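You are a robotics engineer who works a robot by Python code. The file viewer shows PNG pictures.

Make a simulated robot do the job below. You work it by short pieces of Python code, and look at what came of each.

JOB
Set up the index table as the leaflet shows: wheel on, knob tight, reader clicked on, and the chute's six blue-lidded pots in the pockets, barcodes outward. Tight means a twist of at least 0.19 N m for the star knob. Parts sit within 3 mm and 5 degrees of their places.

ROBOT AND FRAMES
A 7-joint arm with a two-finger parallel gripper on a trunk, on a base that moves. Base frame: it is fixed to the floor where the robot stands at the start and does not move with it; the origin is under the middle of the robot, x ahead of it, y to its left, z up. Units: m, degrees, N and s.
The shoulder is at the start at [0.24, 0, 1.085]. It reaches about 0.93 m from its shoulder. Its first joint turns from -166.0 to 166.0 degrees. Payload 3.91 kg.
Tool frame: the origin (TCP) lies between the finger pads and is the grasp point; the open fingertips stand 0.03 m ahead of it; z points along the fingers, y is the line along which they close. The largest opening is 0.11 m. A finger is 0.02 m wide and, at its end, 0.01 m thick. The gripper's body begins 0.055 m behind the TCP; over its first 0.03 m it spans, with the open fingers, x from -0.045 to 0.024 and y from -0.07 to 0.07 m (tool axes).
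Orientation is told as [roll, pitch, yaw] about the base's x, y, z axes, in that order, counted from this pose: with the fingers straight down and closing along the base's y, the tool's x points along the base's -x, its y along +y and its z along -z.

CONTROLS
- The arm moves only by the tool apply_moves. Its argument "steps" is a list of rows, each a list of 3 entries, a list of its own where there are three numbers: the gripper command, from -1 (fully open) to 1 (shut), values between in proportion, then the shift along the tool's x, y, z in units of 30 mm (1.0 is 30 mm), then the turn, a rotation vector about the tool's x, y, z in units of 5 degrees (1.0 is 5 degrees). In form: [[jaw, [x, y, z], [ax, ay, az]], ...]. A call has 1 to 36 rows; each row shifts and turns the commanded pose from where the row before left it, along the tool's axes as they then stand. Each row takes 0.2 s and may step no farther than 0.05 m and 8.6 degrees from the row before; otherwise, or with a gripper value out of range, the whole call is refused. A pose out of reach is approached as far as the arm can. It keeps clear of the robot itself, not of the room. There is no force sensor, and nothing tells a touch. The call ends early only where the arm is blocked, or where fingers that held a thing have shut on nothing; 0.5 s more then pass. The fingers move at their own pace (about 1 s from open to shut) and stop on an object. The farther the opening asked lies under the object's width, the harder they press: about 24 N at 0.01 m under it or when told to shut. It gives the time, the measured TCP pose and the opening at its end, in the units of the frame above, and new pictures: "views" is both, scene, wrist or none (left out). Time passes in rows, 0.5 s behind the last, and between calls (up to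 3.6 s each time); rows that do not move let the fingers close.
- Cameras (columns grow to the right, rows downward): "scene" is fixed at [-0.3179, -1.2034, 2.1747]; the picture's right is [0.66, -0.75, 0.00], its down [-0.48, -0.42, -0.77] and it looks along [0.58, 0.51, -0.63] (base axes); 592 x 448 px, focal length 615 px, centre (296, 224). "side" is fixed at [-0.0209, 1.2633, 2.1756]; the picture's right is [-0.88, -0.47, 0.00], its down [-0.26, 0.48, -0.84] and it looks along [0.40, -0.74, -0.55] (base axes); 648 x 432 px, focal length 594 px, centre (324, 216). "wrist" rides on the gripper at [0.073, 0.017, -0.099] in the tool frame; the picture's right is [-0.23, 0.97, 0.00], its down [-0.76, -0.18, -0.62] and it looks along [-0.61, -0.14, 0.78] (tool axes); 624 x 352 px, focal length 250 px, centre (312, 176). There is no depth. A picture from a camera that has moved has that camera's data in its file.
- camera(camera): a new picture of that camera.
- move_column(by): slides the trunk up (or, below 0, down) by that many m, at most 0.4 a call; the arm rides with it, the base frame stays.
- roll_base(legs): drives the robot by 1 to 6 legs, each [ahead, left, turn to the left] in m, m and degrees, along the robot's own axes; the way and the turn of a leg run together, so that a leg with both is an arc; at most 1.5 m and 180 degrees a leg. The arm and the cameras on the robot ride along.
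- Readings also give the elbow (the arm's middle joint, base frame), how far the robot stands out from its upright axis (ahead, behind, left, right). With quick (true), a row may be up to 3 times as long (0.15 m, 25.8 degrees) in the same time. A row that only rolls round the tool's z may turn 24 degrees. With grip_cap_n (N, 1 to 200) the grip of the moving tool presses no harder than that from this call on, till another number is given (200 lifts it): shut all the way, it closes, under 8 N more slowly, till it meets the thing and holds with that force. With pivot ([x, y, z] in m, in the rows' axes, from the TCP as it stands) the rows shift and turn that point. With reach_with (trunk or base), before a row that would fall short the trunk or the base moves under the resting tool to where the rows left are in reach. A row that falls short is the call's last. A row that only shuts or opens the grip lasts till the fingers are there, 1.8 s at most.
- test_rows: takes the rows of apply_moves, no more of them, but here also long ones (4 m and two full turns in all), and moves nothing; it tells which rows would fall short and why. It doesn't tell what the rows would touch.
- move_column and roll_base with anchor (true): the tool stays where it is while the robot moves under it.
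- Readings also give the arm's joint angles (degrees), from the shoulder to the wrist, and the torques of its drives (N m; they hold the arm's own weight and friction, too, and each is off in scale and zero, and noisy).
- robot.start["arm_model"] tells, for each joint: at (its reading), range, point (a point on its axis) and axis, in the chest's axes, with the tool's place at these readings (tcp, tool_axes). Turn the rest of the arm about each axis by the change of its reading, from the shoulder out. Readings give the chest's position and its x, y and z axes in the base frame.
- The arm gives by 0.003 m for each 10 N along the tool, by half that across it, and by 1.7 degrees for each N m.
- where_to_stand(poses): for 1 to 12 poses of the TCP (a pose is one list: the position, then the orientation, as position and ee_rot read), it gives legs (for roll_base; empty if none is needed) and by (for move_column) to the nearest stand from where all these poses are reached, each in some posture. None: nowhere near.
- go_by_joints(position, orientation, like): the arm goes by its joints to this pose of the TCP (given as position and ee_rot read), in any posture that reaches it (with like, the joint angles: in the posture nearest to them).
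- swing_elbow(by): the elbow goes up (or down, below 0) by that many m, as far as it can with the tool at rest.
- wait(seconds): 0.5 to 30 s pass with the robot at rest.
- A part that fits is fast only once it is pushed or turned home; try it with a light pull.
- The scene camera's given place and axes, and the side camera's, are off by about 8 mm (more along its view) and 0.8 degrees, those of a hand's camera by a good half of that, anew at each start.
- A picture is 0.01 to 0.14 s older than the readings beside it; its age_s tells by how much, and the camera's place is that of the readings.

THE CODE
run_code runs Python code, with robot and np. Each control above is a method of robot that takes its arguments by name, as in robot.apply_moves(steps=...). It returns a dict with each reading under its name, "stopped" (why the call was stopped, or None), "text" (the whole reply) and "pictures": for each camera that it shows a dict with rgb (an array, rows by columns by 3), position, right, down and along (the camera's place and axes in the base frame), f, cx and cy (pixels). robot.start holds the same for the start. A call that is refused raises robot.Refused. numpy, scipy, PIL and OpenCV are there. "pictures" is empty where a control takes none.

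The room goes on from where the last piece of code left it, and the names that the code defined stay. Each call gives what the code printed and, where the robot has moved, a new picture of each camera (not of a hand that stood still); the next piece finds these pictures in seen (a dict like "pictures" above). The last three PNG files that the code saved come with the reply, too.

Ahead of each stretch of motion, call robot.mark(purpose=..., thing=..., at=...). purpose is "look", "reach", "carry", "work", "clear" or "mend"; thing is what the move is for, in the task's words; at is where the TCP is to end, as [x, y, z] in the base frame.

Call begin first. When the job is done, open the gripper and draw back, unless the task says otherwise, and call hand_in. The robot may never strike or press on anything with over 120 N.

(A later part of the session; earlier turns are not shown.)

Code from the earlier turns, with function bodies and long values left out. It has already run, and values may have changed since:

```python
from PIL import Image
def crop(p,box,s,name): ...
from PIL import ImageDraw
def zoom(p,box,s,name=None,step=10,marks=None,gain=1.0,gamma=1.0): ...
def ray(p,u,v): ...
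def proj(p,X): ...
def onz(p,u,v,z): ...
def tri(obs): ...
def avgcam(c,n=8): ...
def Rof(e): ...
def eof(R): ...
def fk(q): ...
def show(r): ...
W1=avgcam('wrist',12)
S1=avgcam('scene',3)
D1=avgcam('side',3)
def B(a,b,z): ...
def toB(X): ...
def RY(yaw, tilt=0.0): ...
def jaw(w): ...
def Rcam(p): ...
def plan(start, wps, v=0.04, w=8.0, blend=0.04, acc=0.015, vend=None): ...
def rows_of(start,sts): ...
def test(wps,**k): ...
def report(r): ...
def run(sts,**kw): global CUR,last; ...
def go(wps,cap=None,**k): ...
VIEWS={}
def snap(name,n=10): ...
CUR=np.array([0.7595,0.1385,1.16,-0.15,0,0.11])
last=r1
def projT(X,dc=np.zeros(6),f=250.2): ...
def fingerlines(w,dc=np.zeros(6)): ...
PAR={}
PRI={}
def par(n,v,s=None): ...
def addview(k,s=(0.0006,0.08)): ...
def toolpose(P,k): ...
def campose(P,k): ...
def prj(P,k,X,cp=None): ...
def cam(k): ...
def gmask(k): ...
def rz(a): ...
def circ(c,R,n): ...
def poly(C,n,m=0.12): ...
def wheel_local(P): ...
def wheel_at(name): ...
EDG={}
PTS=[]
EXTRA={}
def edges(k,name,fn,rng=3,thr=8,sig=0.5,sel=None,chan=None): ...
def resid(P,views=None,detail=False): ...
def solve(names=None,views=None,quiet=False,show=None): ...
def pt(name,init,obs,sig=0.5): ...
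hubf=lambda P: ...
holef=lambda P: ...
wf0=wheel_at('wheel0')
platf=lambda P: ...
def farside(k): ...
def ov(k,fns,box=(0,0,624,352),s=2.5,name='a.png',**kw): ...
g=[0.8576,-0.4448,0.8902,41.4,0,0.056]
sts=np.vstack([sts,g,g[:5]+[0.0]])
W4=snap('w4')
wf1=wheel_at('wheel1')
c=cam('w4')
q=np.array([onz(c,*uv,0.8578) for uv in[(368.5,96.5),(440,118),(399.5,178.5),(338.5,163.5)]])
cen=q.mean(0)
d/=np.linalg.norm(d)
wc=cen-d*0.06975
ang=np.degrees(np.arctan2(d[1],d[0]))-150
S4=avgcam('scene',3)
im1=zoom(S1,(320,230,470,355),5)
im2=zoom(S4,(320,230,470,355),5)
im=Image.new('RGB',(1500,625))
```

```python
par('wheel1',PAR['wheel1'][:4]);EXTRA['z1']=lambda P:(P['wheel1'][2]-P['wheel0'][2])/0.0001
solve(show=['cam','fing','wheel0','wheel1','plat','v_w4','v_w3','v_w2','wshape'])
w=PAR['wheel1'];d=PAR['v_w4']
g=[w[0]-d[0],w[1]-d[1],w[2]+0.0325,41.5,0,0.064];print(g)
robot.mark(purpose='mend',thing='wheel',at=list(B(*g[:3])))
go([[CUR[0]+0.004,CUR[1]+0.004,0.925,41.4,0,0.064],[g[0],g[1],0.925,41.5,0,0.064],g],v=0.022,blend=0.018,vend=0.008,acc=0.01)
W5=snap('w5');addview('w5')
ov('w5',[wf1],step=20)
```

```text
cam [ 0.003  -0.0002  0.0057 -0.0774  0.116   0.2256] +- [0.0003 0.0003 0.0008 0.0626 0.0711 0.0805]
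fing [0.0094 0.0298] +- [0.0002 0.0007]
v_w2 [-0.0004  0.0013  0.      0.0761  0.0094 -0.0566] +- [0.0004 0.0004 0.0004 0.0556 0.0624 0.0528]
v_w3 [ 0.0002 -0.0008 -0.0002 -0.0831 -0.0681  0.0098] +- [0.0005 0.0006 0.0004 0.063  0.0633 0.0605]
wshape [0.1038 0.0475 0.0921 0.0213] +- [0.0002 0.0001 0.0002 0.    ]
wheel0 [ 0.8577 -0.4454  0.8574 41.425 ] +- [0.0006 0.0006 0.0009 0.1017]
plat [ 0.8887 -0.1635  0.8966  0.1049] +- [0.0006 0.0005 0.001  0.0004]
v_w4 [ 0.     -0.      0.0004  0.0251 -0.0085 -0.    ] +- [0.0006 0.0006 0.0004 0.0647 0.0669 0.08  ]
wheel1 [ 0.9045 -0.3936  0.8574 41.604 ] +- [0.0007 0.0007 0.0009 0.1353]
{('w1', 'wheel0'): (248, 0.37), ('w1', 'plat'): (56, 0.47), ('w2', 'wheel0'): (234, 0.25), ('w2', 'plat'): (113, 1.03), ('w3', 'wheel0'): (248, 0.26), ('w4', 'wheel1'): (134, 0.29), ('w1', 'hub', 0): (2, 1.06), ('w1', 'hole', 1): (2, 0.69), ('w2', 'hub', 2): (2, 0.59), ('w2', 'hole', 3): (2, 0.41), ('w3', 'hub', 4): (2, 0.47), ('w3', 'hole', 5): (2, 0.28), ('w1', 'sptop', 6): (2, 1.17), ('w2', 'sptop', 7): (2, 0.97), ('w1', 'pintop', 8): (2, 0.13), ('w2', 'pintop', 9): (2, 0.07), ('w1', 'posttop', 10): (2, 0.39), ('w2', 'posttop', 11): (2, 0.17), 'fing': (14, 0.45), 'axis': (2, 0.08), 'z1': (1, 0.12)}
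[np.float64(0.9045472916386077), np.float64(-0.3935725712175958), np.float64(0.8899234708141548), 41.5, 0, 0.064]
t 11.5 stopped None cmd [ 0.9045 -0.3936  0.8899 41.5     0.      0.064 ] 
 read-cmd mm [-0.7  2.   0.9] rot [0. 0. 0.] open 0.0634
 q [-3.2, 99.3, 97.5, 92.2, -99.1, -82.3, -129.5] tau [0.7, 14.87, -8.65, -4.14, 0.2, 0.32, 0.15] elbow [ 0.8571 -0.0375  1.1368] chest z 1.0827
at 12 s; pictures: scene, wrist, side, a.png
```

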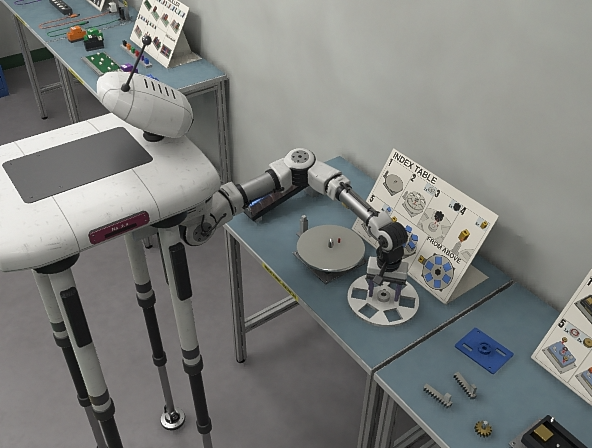

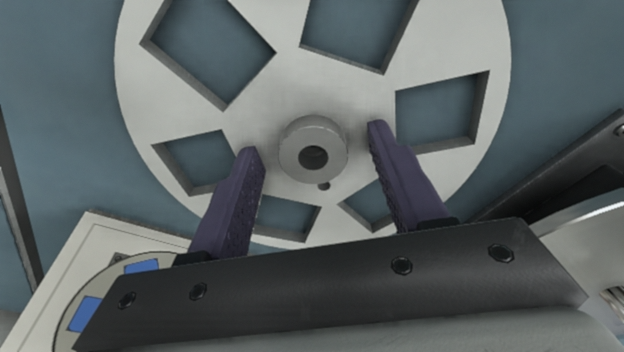

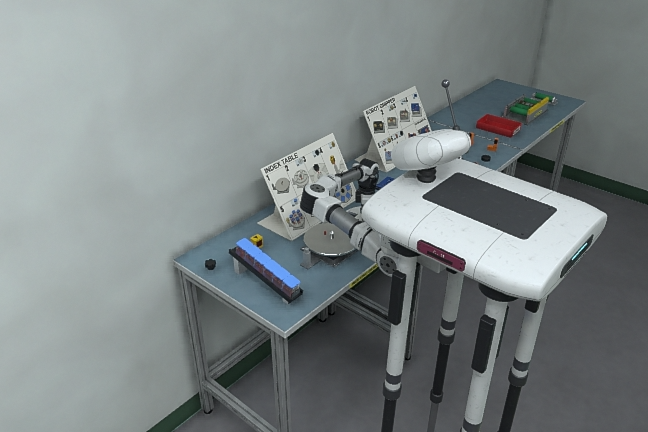

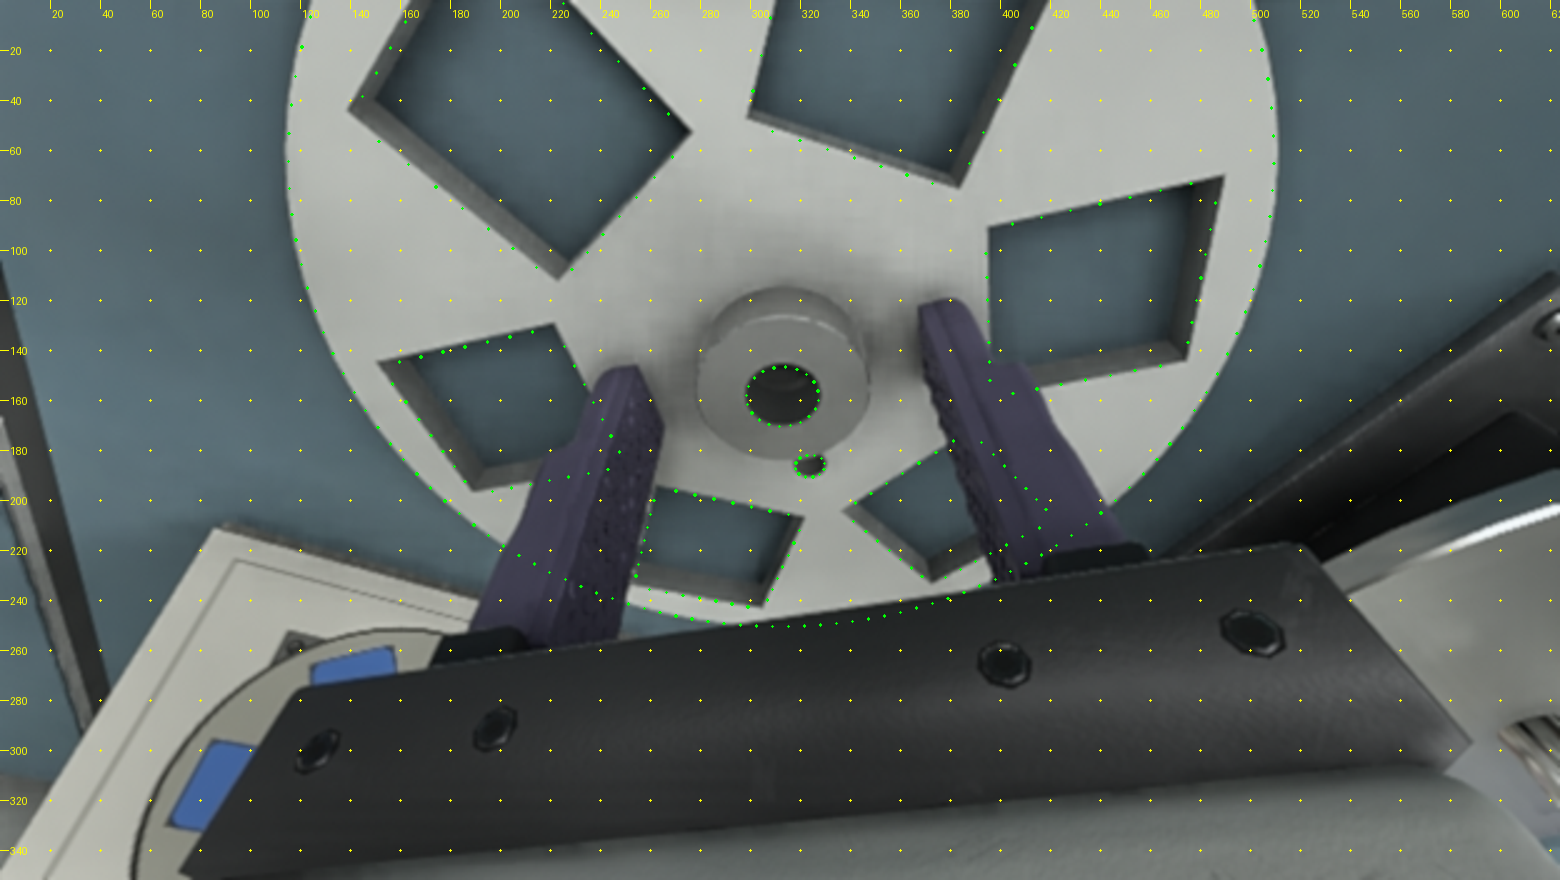

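```python
for rng in(3,1.5):
    edges('w5','wheel1',wf1,rng=rng);solve(quiet=rng>2,show=['cam','fing','wheel0','wheel1','plat','v_w5','v_w4','v_w3','v_w2','wshape'])
def grip(w,cap=None):
    s=CUR.copy();s[5]=w
    return run([s],**({} if cap is None else {'grip_cap_n':cap}))
grip(0,cap=6)
W6=snap('w6');addview('w6')
ov('w6',[wf1],step=20)
```

```text
cam [ 0.003  -0.0002  0.0057 -0.0811  0.119   0.2207] +- [0.0003 0.0002 0.0008 0.0539 0.0676 0.0778]
fing [0.0094 0.0298] +- [0.0002 0.0007]
v_w2 [-0.0004  0.0013  0.0001  0.0734  0.0159 -0.0572] +- [0.0004 0.0004 0.0004 0.0534 0.0606 0.0527]
v_w3 [ 0.0002 -0.0007 -0.0001 -0.0821 -0.0673  0.0067] +- [0.0005 0.0005 0.0003 0.0611 0.0614 0.0604]
wshape [0.1038 0.0474 0.0921 0.0214] +- [0.0002 0.0001 0.0002 0.    ]
wheel0 [ 0.8577 -0.4453  0.8576 41.4288] +- [0.0006 0.0005 0.0009 0.1004]
plat [ 0.8887 -0.1635  0.8967  0.1049] +- [0.0006 0.0005 0.001  0.0004]
v_w4 [-0.0004 -0.0001  0.0005  0.0414  0.0065 -0.1183] +- [0.0004 0.0004 0.0003 0.0629 0.0659 0.0631]
wheel1 [ 0.9042 -0.3938  0.8576 41.4277] +- [0.0005 0.0005 0.0009 0.1127]
v_w5 [ 0.0004  0.0001 -0.0003 -0.0063 -0.0213  0.1232] +- [0.0004 0.0004 0.0003 0.055  0.0573 0.0633]
{('w1', 'wheel0'): (248, 0.41), ('w1', 'plat'): (56, 0.47), ('w2', 'wheel0'): (234, 0.29), ('w2', 'plat'): (113, 1.02), ('w3', 'wheel0'): (248, 0.28), ('w4', 'wheel1'): (134, 0.24), ('w5', 'wheel1'): (184, 0.64), ('w1', 'hub', 0): (2, 1.06), ('w1', 'hole', 1): (2, 0.79), ('w2', 'hub', 2): (2, 0.58), ('w2', 'hole', 3): (2, 0.57), ('w3', 'hub', 4): (2, 0.46), ('w3', 'hole', 5): (2, 0.43), ('w1', 'sptop', 6): (2, 1.17), ('w2', 'sptop', 7): (2, 0.98), ('w1', 'pintop', 8): (2, 0.14), ('w2', 'pintop', 9): (2, 0.07), ('w1', 'posttop', 10): (2, 0.4), ('w2', 'posttop', 11): (2, 0.17), 'fing': (14, 0.44), 'axis':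 (2, 0.09), 'z1': (1, 0.07)}
t 13.8 stopped None cmd [ 0.9045 -0.3936  0.8899 41.5     0.      0.    ] 
 read-cmd mm [-0.9  1.9  1.1] rot [0. 0. 0.] open 0.0376
 q [-3.2, 99.3, 97.4, 92.2, -99.1, -82.3, -129.5] tau [0.4, 15.48, -9.41, -4.16, 0.28, 0.36, 0.22] elbow [ 0.8571 -0.0375  1.1368] chest z 1.0827
at 14 s; pictures: scene, wrist, side, a.png
```

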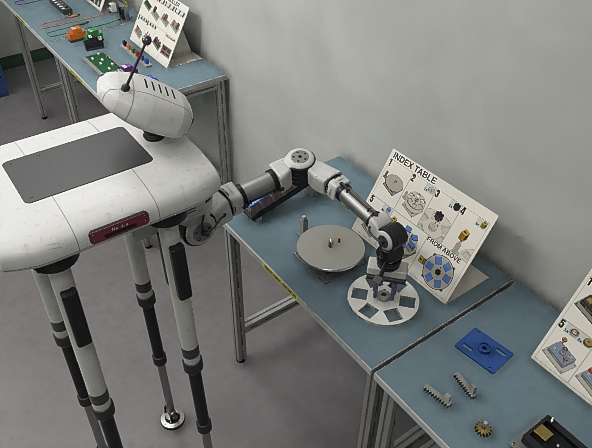

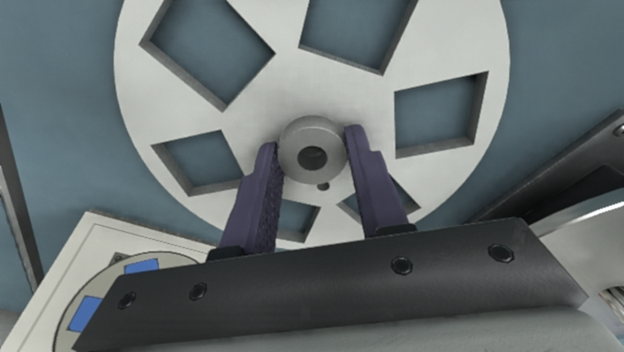

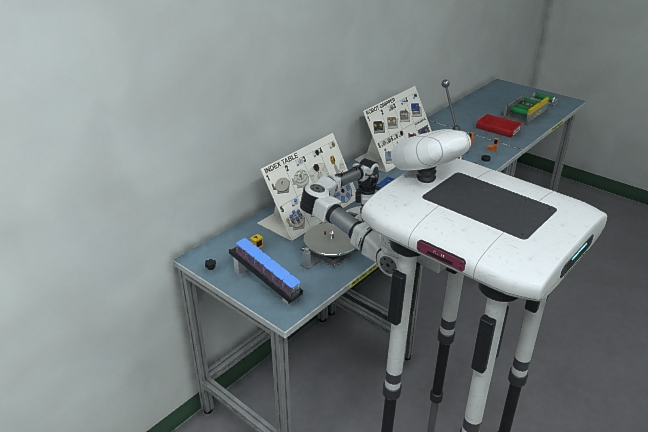

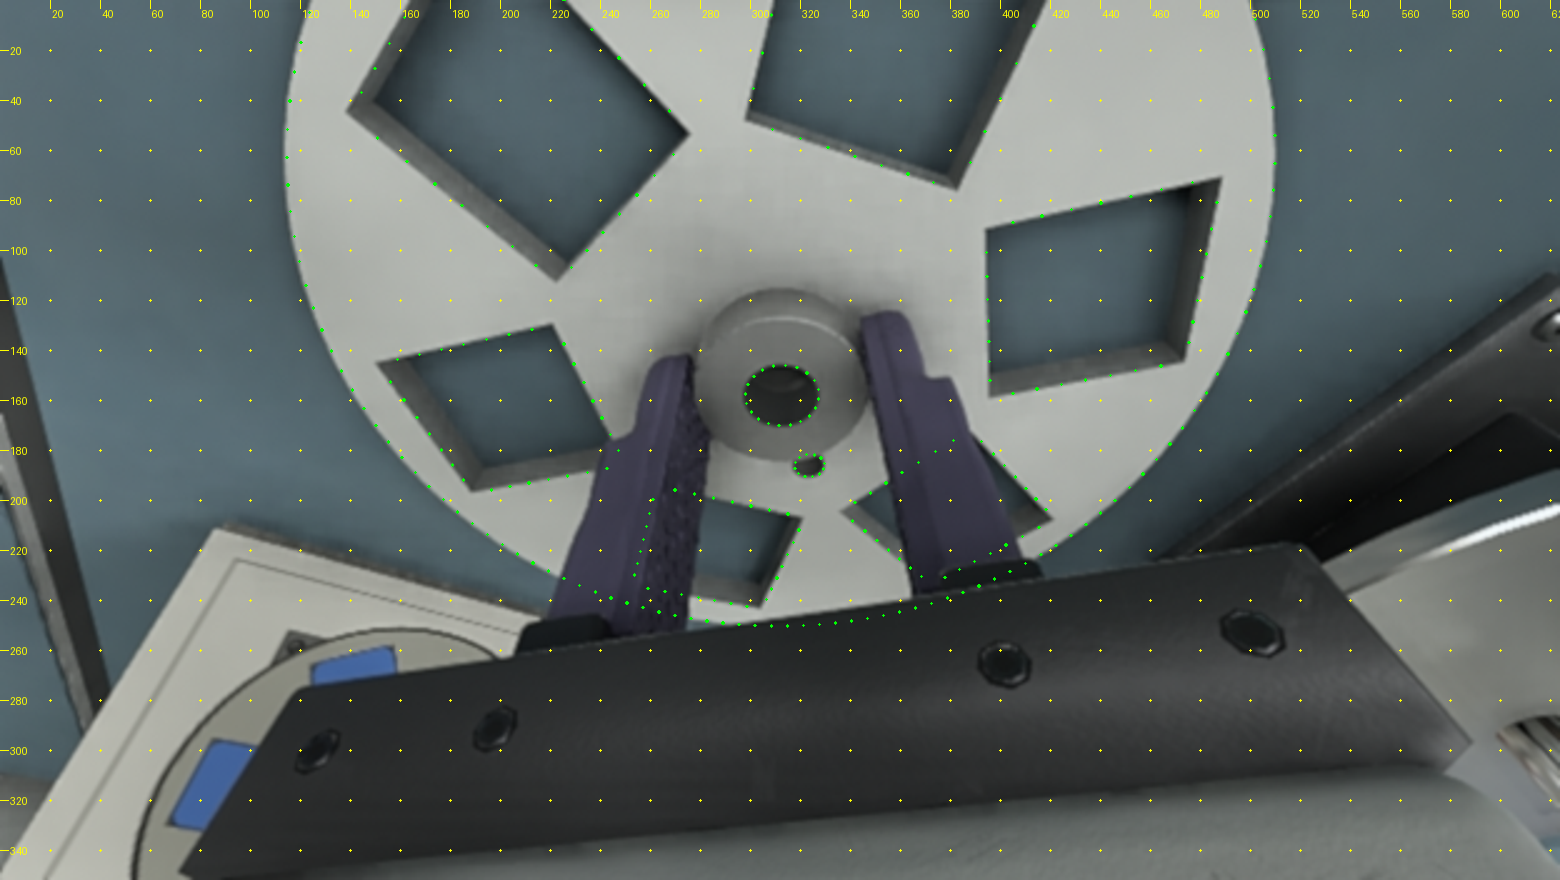

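```python
robot.mark(purpose='carry',thing='wheel',at=list(B(0.889,-0.164,0.937)))
sts=plan(CUR,[[0.902,-0.393,0.992,39,0,0],[0.889,-0.1642,0.992,0.7,0,0],[0.889,-0.1642,0.976,0.7,0,0]],v=0.03,blend=[0.035,0.015],acc=0.009,vend=0.008)
run(np.vstack([CUR,sts]),grip_cap_n=14)
W7=snap('w7');addview('w7')
par('wheel2',[*(CUR[:3]-[0,0,0.0322]),0.7,0,0]);wf2=wheel_at('wheel2')
for rng in(4,3,1.5):
    edges('w7','wheel2',wf2,rng=rng);solve(['wheel2'],views=['w7'],quiet=rng>2)
ov('w7',[wf2,platf,np.array([PAR['sptop'],PAR['pintop'],PAR['posttop']])],step=20)
```

```text
t 17.3 stopped None cmd [ 0.889  -0.1642  0.976   0.7     0.      0.    ] 
 read-cmd mm [-0.6  1.3 -1.1] rot [0.1 0.1 0.1] open 0.0376
 q [-41.0, 100.9, 81.2, 119.0, -103.8, -92.4, -80.0] tau [0.4, 11.88, -10.25, -4.61, 0.14, 0.35, 0.26] elbow [0.7868 0.1809 1.1583] chest z 1.0833
wheel2 [ 0.8884 -0.1644  0.9439  0.4653  0.0583  0.0546] +- [0.     0.     0.     0.0348 0.0411 0.0659]
{('w7', 'wheel2'): (194, 0.63), 'fing': (14, 0.44), 'axis': (2, 0.09), 'z1': (1, 0.07)}
at 17 s; pictures: scene, wrist, side, a.png
```

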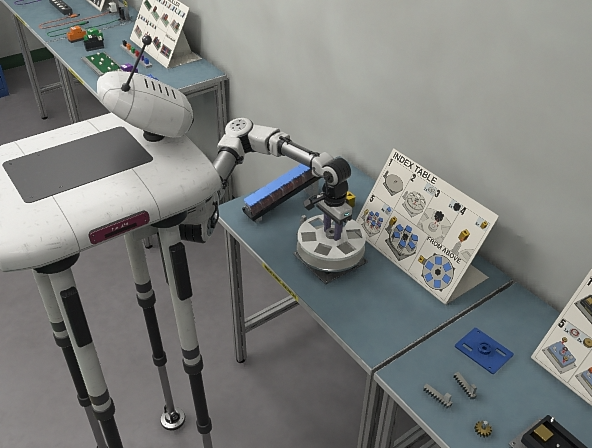

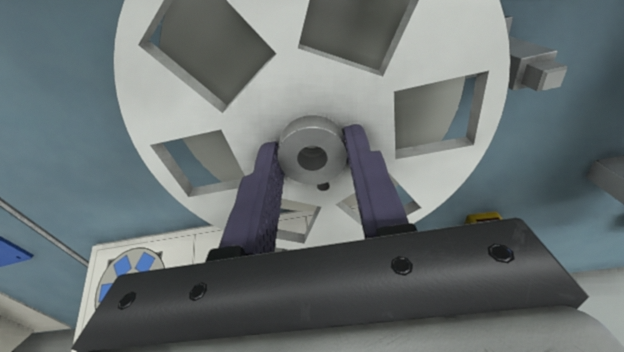

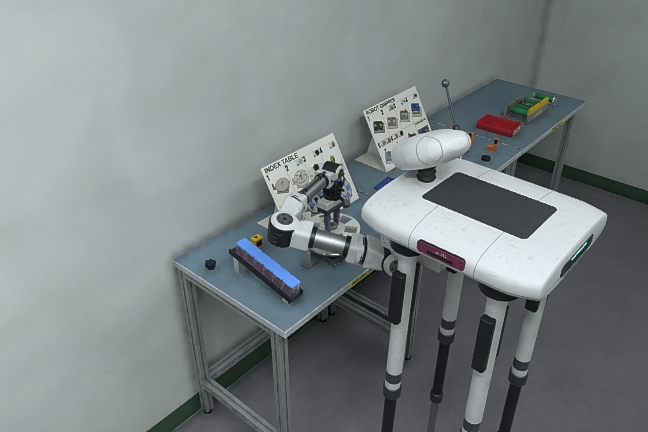

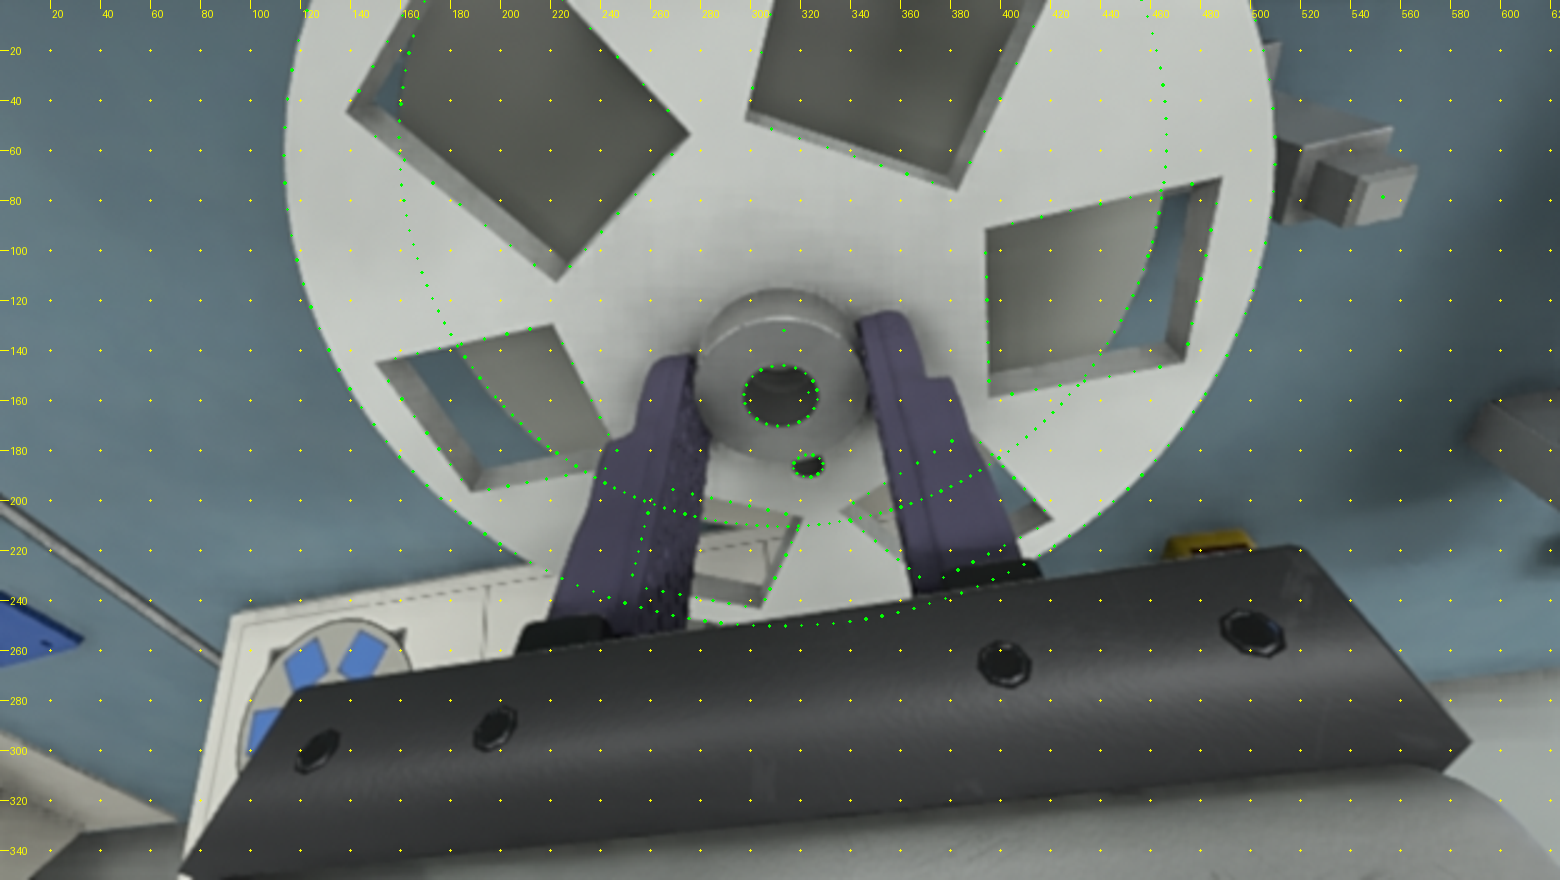

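```python
par('post',[0.8875,-0.0234,0.9238,0.4,0.0045],[0.01,0.01,0.01,3,0.003])
def postf(P):
    p=P['post'];h=p[4];X,T=poly([[-h,-h,0],[h,-h,0],[h,h,0],[-h,h,0]],5,0.2);M=rz(p[3]);return X@M.T+p[:3],T@M.T
EXTRA['posttop']=lambda P:(P['post'][:3]-P['posttop'])/0.0001
sel7=lambda i,u:(20<u[1]<42 and u[0]<200) or (143<u[1]<178 and u[0]<230) or (80<u[1]<135 and u[0]>400) or (285<u[0]<310 and u[1]>200)
for rng in(2,1.2):
    edges('w7','plat',platf,rng=rng,sel=sel7,thr=4)
    edges('w7','post',postf,rng=rng,thr=4);edges('w2','post',postf,rng=rng,thr=4)
    solve(quiet=rng>1.5,show=['cam','wheel2','plat','v_w7','v_w2','post','pintop','sptop'])
print('wheel-platter',PAR['wheel2'][:3]-PAR['plat'][:3])
d=PAR['post'][:2]-PAR['plat'][:2];print('post dir',np.degrees(np.arctan2(d[1],d[0])),np.linalg.norm(d))
d=PAR['pintop'][:2]-PAR['plat'][:2];print('pin dir',np.degrees(np.arctan2(d[1],d[0])),np.linalg.norm(d))
c=cam('w2');print(onz(c,304.4,124.8,0.9286),onz(c,314,145,0.909),onz(c,305,106,0.897))
ov('w7',[postf,platf],box=(420,10,580,140),s=8)
```

```text
cam [ 0.003  -0.0002  0.0057 -0.0816  0.1252  0.2274] +- [0.0003 0.0002 0.0008 0.0531 0.0674 0.0769]
v_w2 [-0.0003  0.0013  0.0004  0.0912  0.0197 -0.0649] +- [0.0003 0.0004 0.0003 0.0508 0.0587 0.0493]
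sptop [ 0.889  -0.1635  0.9285] +- [0.0005 0.0004 0.0015]
pintop [ 0.9218 -0.1628  0.9093] +- [0.0011 0.0007 0.0017]
plat [ 0.8889 -0.1635  0.8966  0.1051] +- [0.0005 0.0004 0.001  0.0003]
v_w7 [-0.0004  0.0002 -0.0005  0.0069  0.0047  0.0119] +- [0.0004 0.0004 0.0003 0.0725 0.0736 0.0703]
wheel2 [ 0.888  -0.1643  0.9433  0.473   0.0729  0.0642] +- [0.0004 0.0004 0.0009 0.1185 0.0916 0.1106]
post [ 0.8873 -0.0237  0.9248  0.7871  0.0049] +- [0.0006 0.0006 0.0011 1.3287 0.0001]
{('w1', 'wheel0'): (248, 0.43), ('w1', 'plat'): (56, 0.47), ('w2', 'wheel0'): (234, 0.32), ('w2', 'plat'): (113, 1.03), ('w3', 'wheel0'): (248, 0.31), ('w4', 'wheel1'): (134, 0.24), ('w5', 'wheel1'): (184, 0.6), ('w7', 'wheel2'): (194, 0.58), ('w7', 'plat'): (29, 0.57), ('w7', 'post'): (20, 0.2), ('w2', 'post'): (20, 0.14), ('w1', 'hub', 0): (2, 1.05), ('w1', 'hole', 1): (2, 0.83), ('w2', 'hub', 2): (2, 0.6), ('w2', 'hole', 3): (2, 0.64), ('w3', 'hub', 4): (2, 0.49), ('w3', 'hole', 5): (2, 0.49), ('w1', 'sptop', 6): (2, 1.22), ('w2', 'sptop', 7): (2, 0.91), ('w1', 'pintop', 8): (2, 0.07), ('w2', 'pintop', 9): (2, 0.03), ('w1', 'posttop', 10): (2, 0.64), ('w2', 'posttop', 11): (2, 0.32), 'fing': (14, 0.45), 'axis': (2, 0.08), 'z1': (1, 0.11), 'posttop': (3, 0.06)}
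wheel-platter [-0.0009 -0.0007  0.0468]
post dir 90.65830473840114 0.13985842741473534
pin dir 1.1892418615282565 0.03290016907739667
[ 0.8897 -0.1637  0.9286] [ 0.922  -0.1629  0.909 ] [ 0.8872 -0.1631  0.897 ]
at 17 s; pictures: a.png
```

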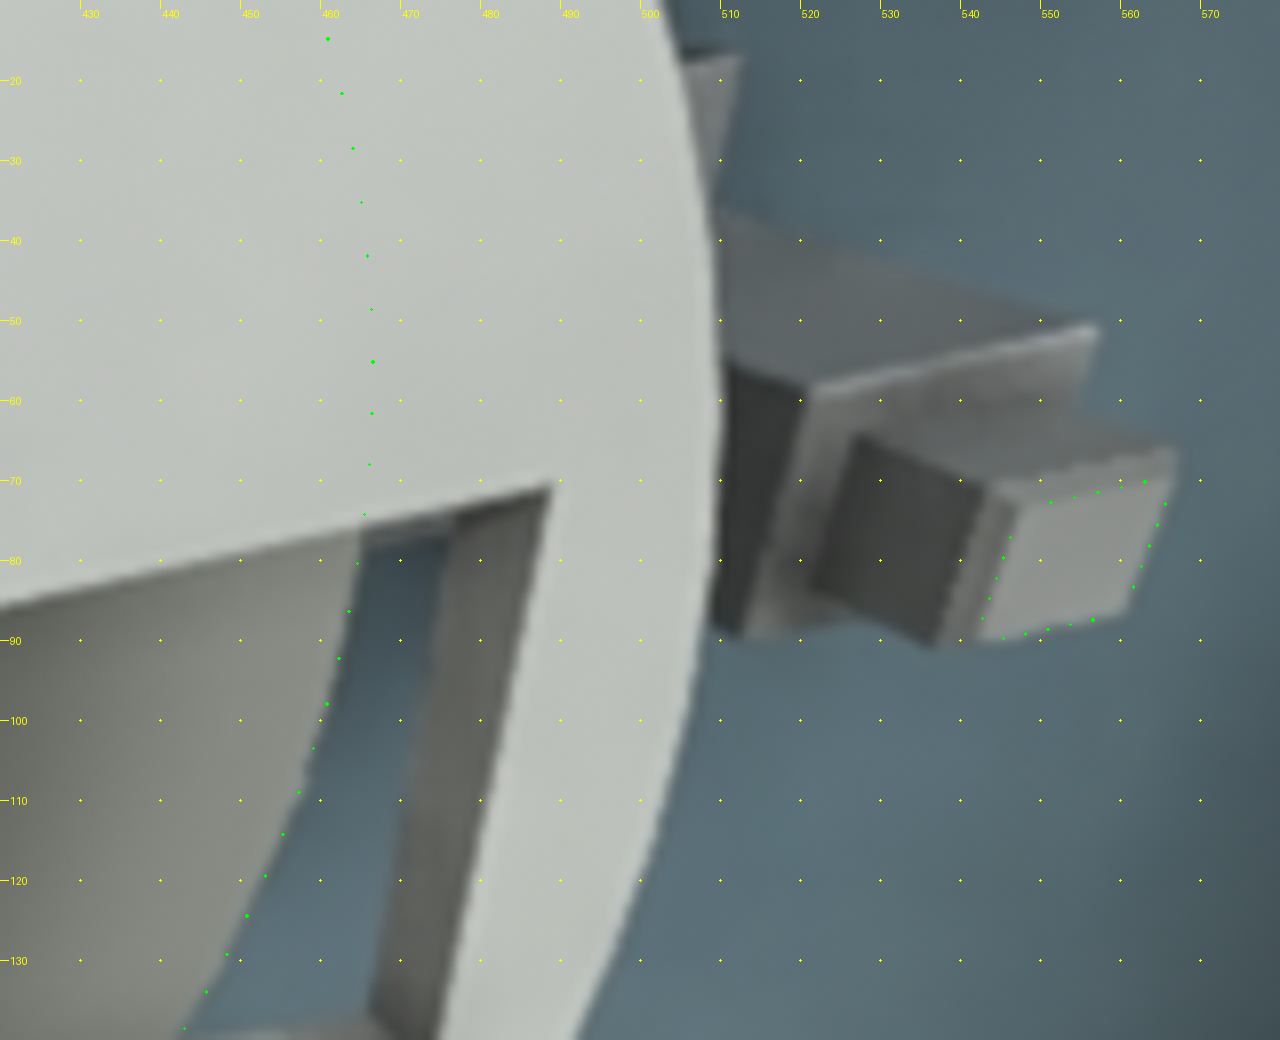

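```python
robot.mark(purpose='carry',thing='wheel',at=list(B(0.8897,-0.1636,0.9365)))
go([[0.8897,-0.1636,0.968,1.05,0,0],[0.8897,-0.1636,0.9365,1.05,0,0]],v=0.008,blend=0.003,acc=0.005,vend=0.004)
W8=snap('w8');addview('w8')
par('wheel3',[*(CUR[:3]-[0,0,0.0322]),0.8,0,0]);wf3=wheel_at('wheel3')
for rng in(4,3,1.5):
    edges('w8','wheel3',wf3,rng=rng);solve(['wheel3'],views=['w8'],quiet=rng>2)
ov('w8',[wf3,postf],step=20)
zoom(W8,(250,100,390,220),8,'b.png')
```

```text
t 19.0 stopped None cmd [ 0.8897 -0.1636  0.9365  1.05    0.      0.    ] 
 read-cmd mm [-0.7  1.8  4.7] rot [-0.    0.1  -0.25] open 0.0376
 q [-41.0, 98.9, 85.6, 120.2, -100.0, -89.4, -80.3] tau [1.37, 10.45, -7.48, -4.67, 0.86, 0.87, 0.23] elbow [0.7914 0.1888 1.1431] chest z 1.0835
wheel3 [ 0.8891 -0.1638  0.9043  0.7307 -0.0138 -0.0842] +- [0.     0.     0.     0.0338 0.0409 0.0651]
{('w8', 'wheel3'): (187, 0.65), 'fing': (14, 0.45), 'axis': (2, 0.08), 'z1': (1, 0.11), 'posttop': (3, 0.06)}
at 19 s; pictures: scene, wrist, side, a.png, b.png
```

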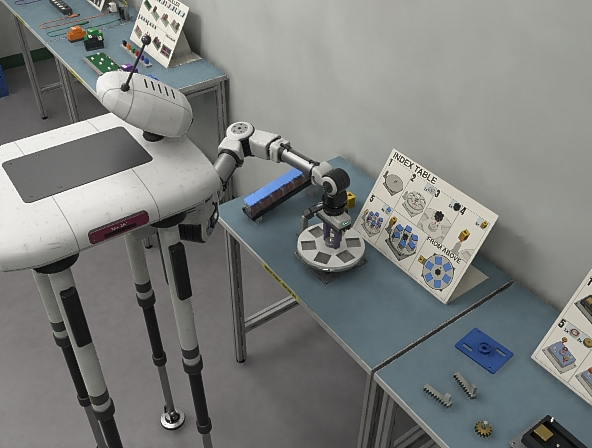

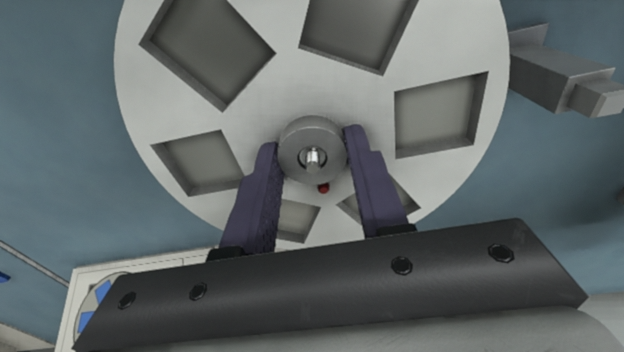

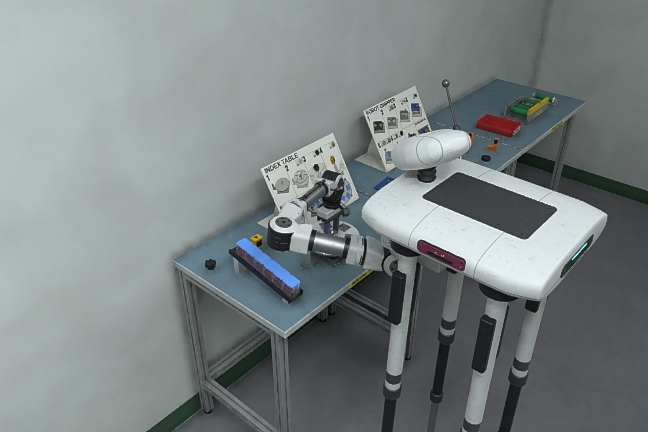

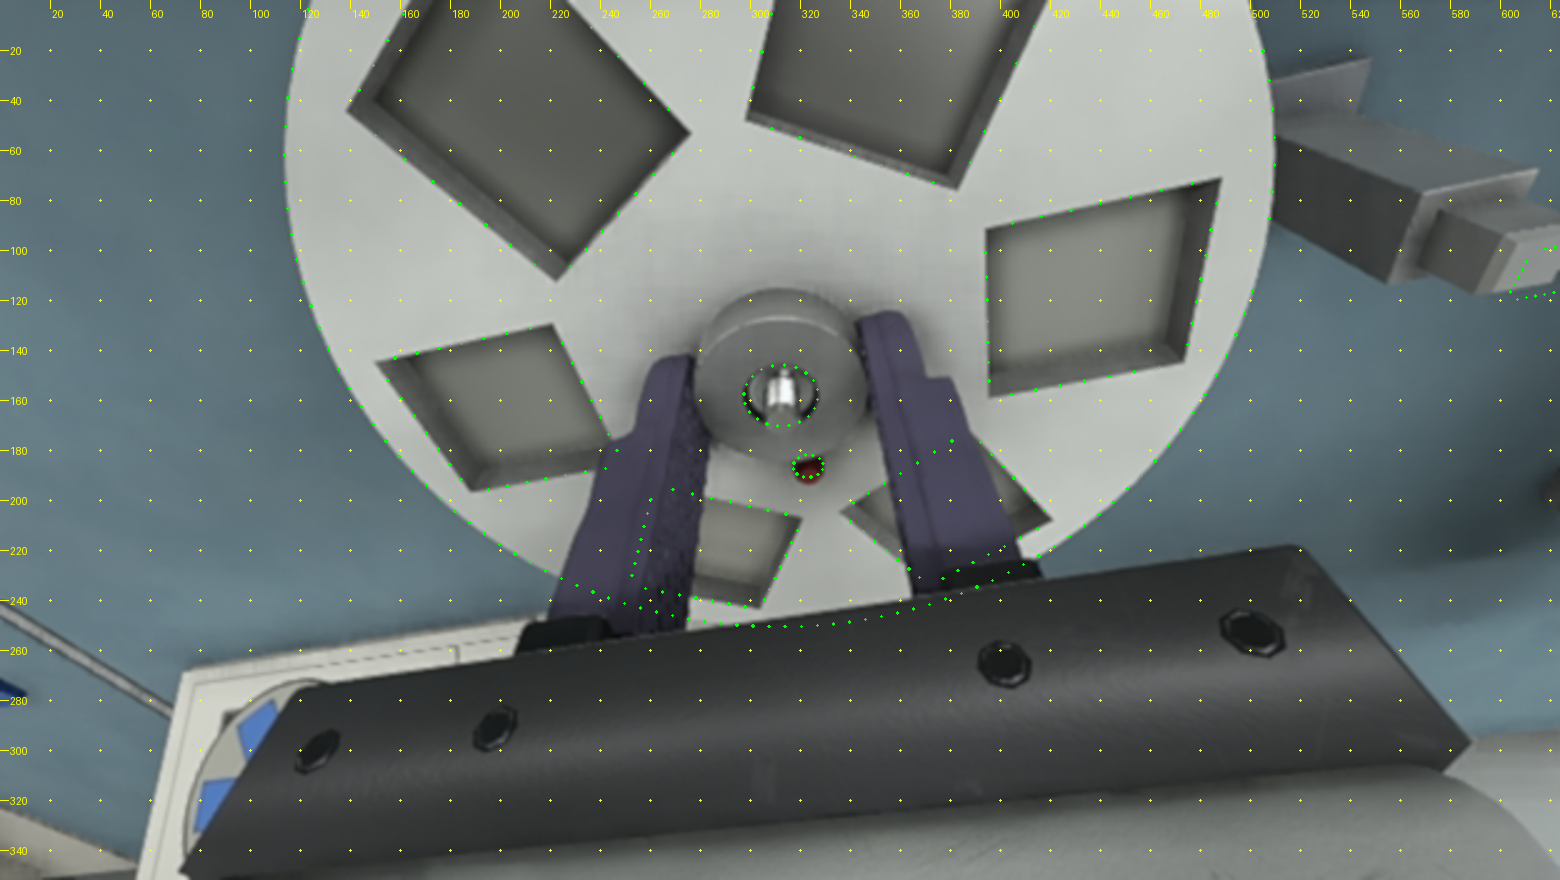

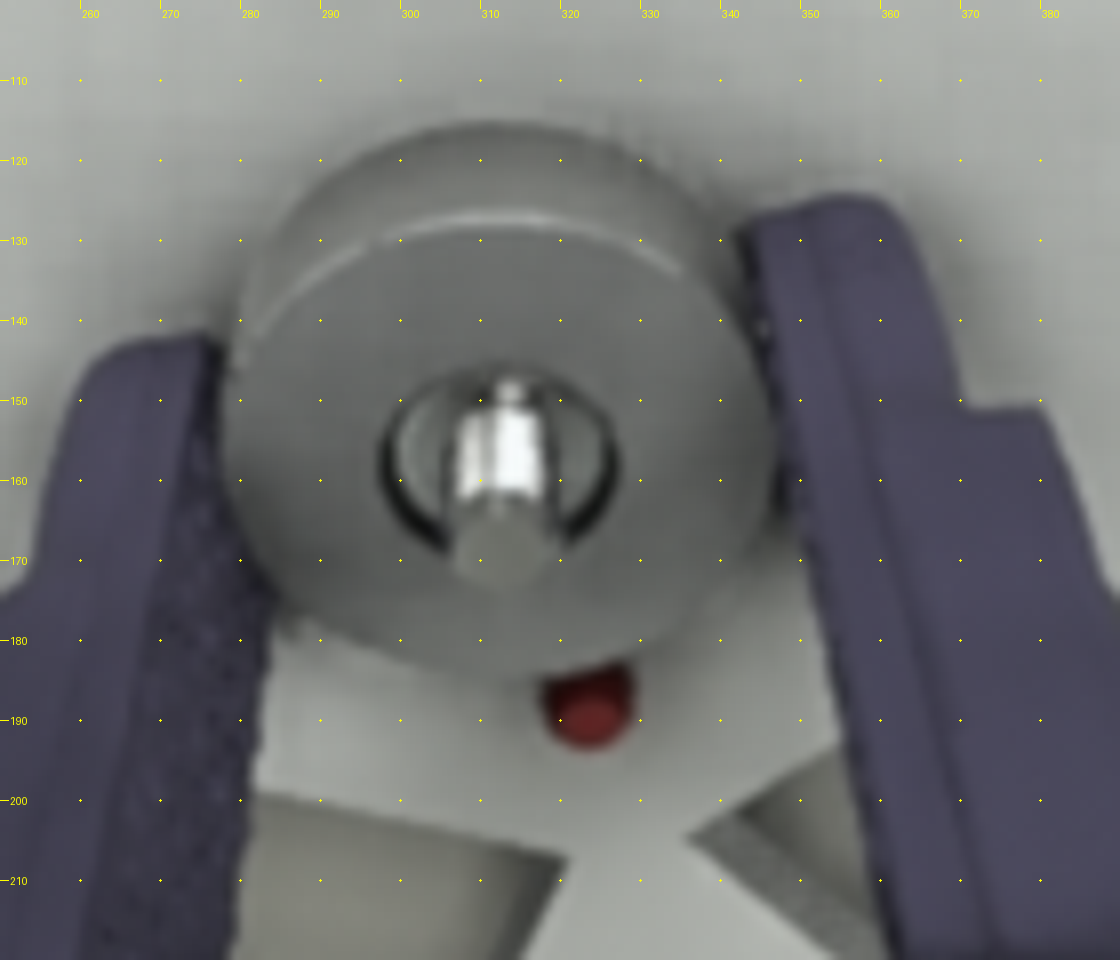

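```python
addview('w8',(0.003,0.2))
par('thick',[0.008],0.005)
def wbot(name):
    def f(P):
        X,T=wheel_at(name)(P);return X-[0,0,P['thick'][0]],T
    return f
def botsel(k,name):
    X,T=wheel_at(name)(PAR);p=campose(PAR,k)[0];N=np.c_[-T[:,1],T[:,0]]  # inward normal of a ccw pocket
    d=((p-X)[:,:2]*N).sum(1)
    return lambda i,u:120<=i<288 and d[i]>0.07 and 1<=(i-120)%7<=5
for k,n in[('w5','wheel1'),('w4','wheel1'),('w8','wheel3')]:
    edges(k,'b'+n,wbot(n),rng=2,thr=3,sel=botsel(k,n))
PTS.append(('w8','sptop',lambda P:P['sptop'],(313,168),0.5));PTS.append(('w8','pintop',lambda P:P['pintop'],(323.5,190),0.5))
par('shoulder',[0.015,0.01],0.01)
def shf(P):
    p=P['post'];dz,h=P['shoulder'];M=rz(p[3]);return np.array([[-h,-h,-dz],[-h,h,-dz],[h,-h,-dz]])@M.T+p[:3]
PTS.append(('w2','sh',shf,[(463.3,63),(491,56.5),(460.3,87.7)],0.5))
PTS.append(('w7','sh',shf,[(520.8,58.3),(557.2,50.3),(513,90)],0.5))
PTS.append(('w8','sh',shf,[(569,76.5),(615.3,67.2),(555.5,114)],0.7))
solve(show=['cam','wheel3','plat','v_w8','post','pintop','sptop','thick','shoulder','wheel0'])
zoom(W1,(270,40,420,250),6,'a.png')
zoom(W1,(360,195,410,235),20,'b.png',gamma=0.6,step=5)
zoom(D1,(195,250,225,280),30,'c.png',gamma=0.6,step=5)
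```

```text
cam [ 0.0031 -0.0002  0.0057 -0.0867  0.1268  0.2353] +- [0.0003 0.0002 0.0008 0.0521 0.0671 0.0766]
wheel0 [ 0.8579 -0.4454  0.8576 41.4218] +- [0.0006 0.0005 0.0009 0.0996]
sptop [ 0.889  -0.1635  0.9288] +- [0.0005 0.0004 0.0012]
pintop [ 0.922  -0.1631  0.9095] +- [0.001  0.0006 0.0015]
plat [ 0.889  -0.1635  0.8965  0.1051] +- [0.0005 0.0004 0.001  0.0003]
post [ 0.8873 -0.0236  0.9247  0.6295  0.0049] +- [0.0006 0.0006 0.0011 0.514  0.0001]
v_w8 [ 0.0001  0.0001  0.0018  0.1686  0.0565 -0.1351] +- [0.0005 0.0004 0.0006 0.1696 0.1936 0.1674]
wheel3 [ 0.8891 -0.1636  0.9062  0.5975  0.161  -0.048 ] +- [0.0006 0.0004 0.001  0.1916 0.1777 0.2098]
thick [0.0096] +- [0.0001]
shoulder [0.0168 0.0098] +- [0.0002 0.0001]
{('w1', 'wheel0'): (248, 0.44), ('w1', 'plat'): (56, 0.47), ('w2', 'wheel0'): (234, 0.34), ('w2', 'plat'): (113, 1.03), ('w3', 'wheel0'): (248, 0.33), ('w4', 'wheel1'): (134, 0.24), ('w5', 'wheel1'): (184, 0.57), ('w7', 'wheel2'): (194, 0.57), ('w7', 'plat'): (29, 0.58), ('w7', 'post'): (20, 0.25), ('w2', 'post'): (20, 0.2), ('w8', 'wheel3'): (187, 0.62), ('w5', 'bwheel1'): (29, 1.91), ('w4', 'bwheel1'): (22, 2.28), ('w8', 'bwheel3'): (25, 1.74), ('w1', 'hub', 0): (2, 1.05), ('w1', 'hole', 1): (2, 0.91), ('w2', 'hub', 2): (2, 0.58), ('w2', 'hole', 3): (2, 0.77), ('w3', 'hub', 4): (2, 0.46), ('w3', 'hole', 5): (2, 0.61), ('w1', 'sptop', 6): (2, 1.34), ('w2', 'sptop', 7): (2, 0.72), ('w1', 'pintop', 8): (2, 0.27), ('w2', 'pintop', 9): (2, 0.61), ('w1', 'posttop', 10): (2, 0.56), ('w2', 'posttop', 11): (2, 0.37), ('w8', 'sptop', 12): (2, 0.35), ('w8', 'pintop', 13): (2, 0.5), ('w2', 'sh', 14): (6, 0.44), ('w7', 'sh', 15): (6, 0.76), ('w8', 'sh', 16): (6, 0.68), 'fing': (14, 0.45), 'axis': (2, 0.18), 'z1': (1, 0.1), 'posttop': (3, 0.08)}
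at 19 s; pictures: a.png, b.png, c.png
```

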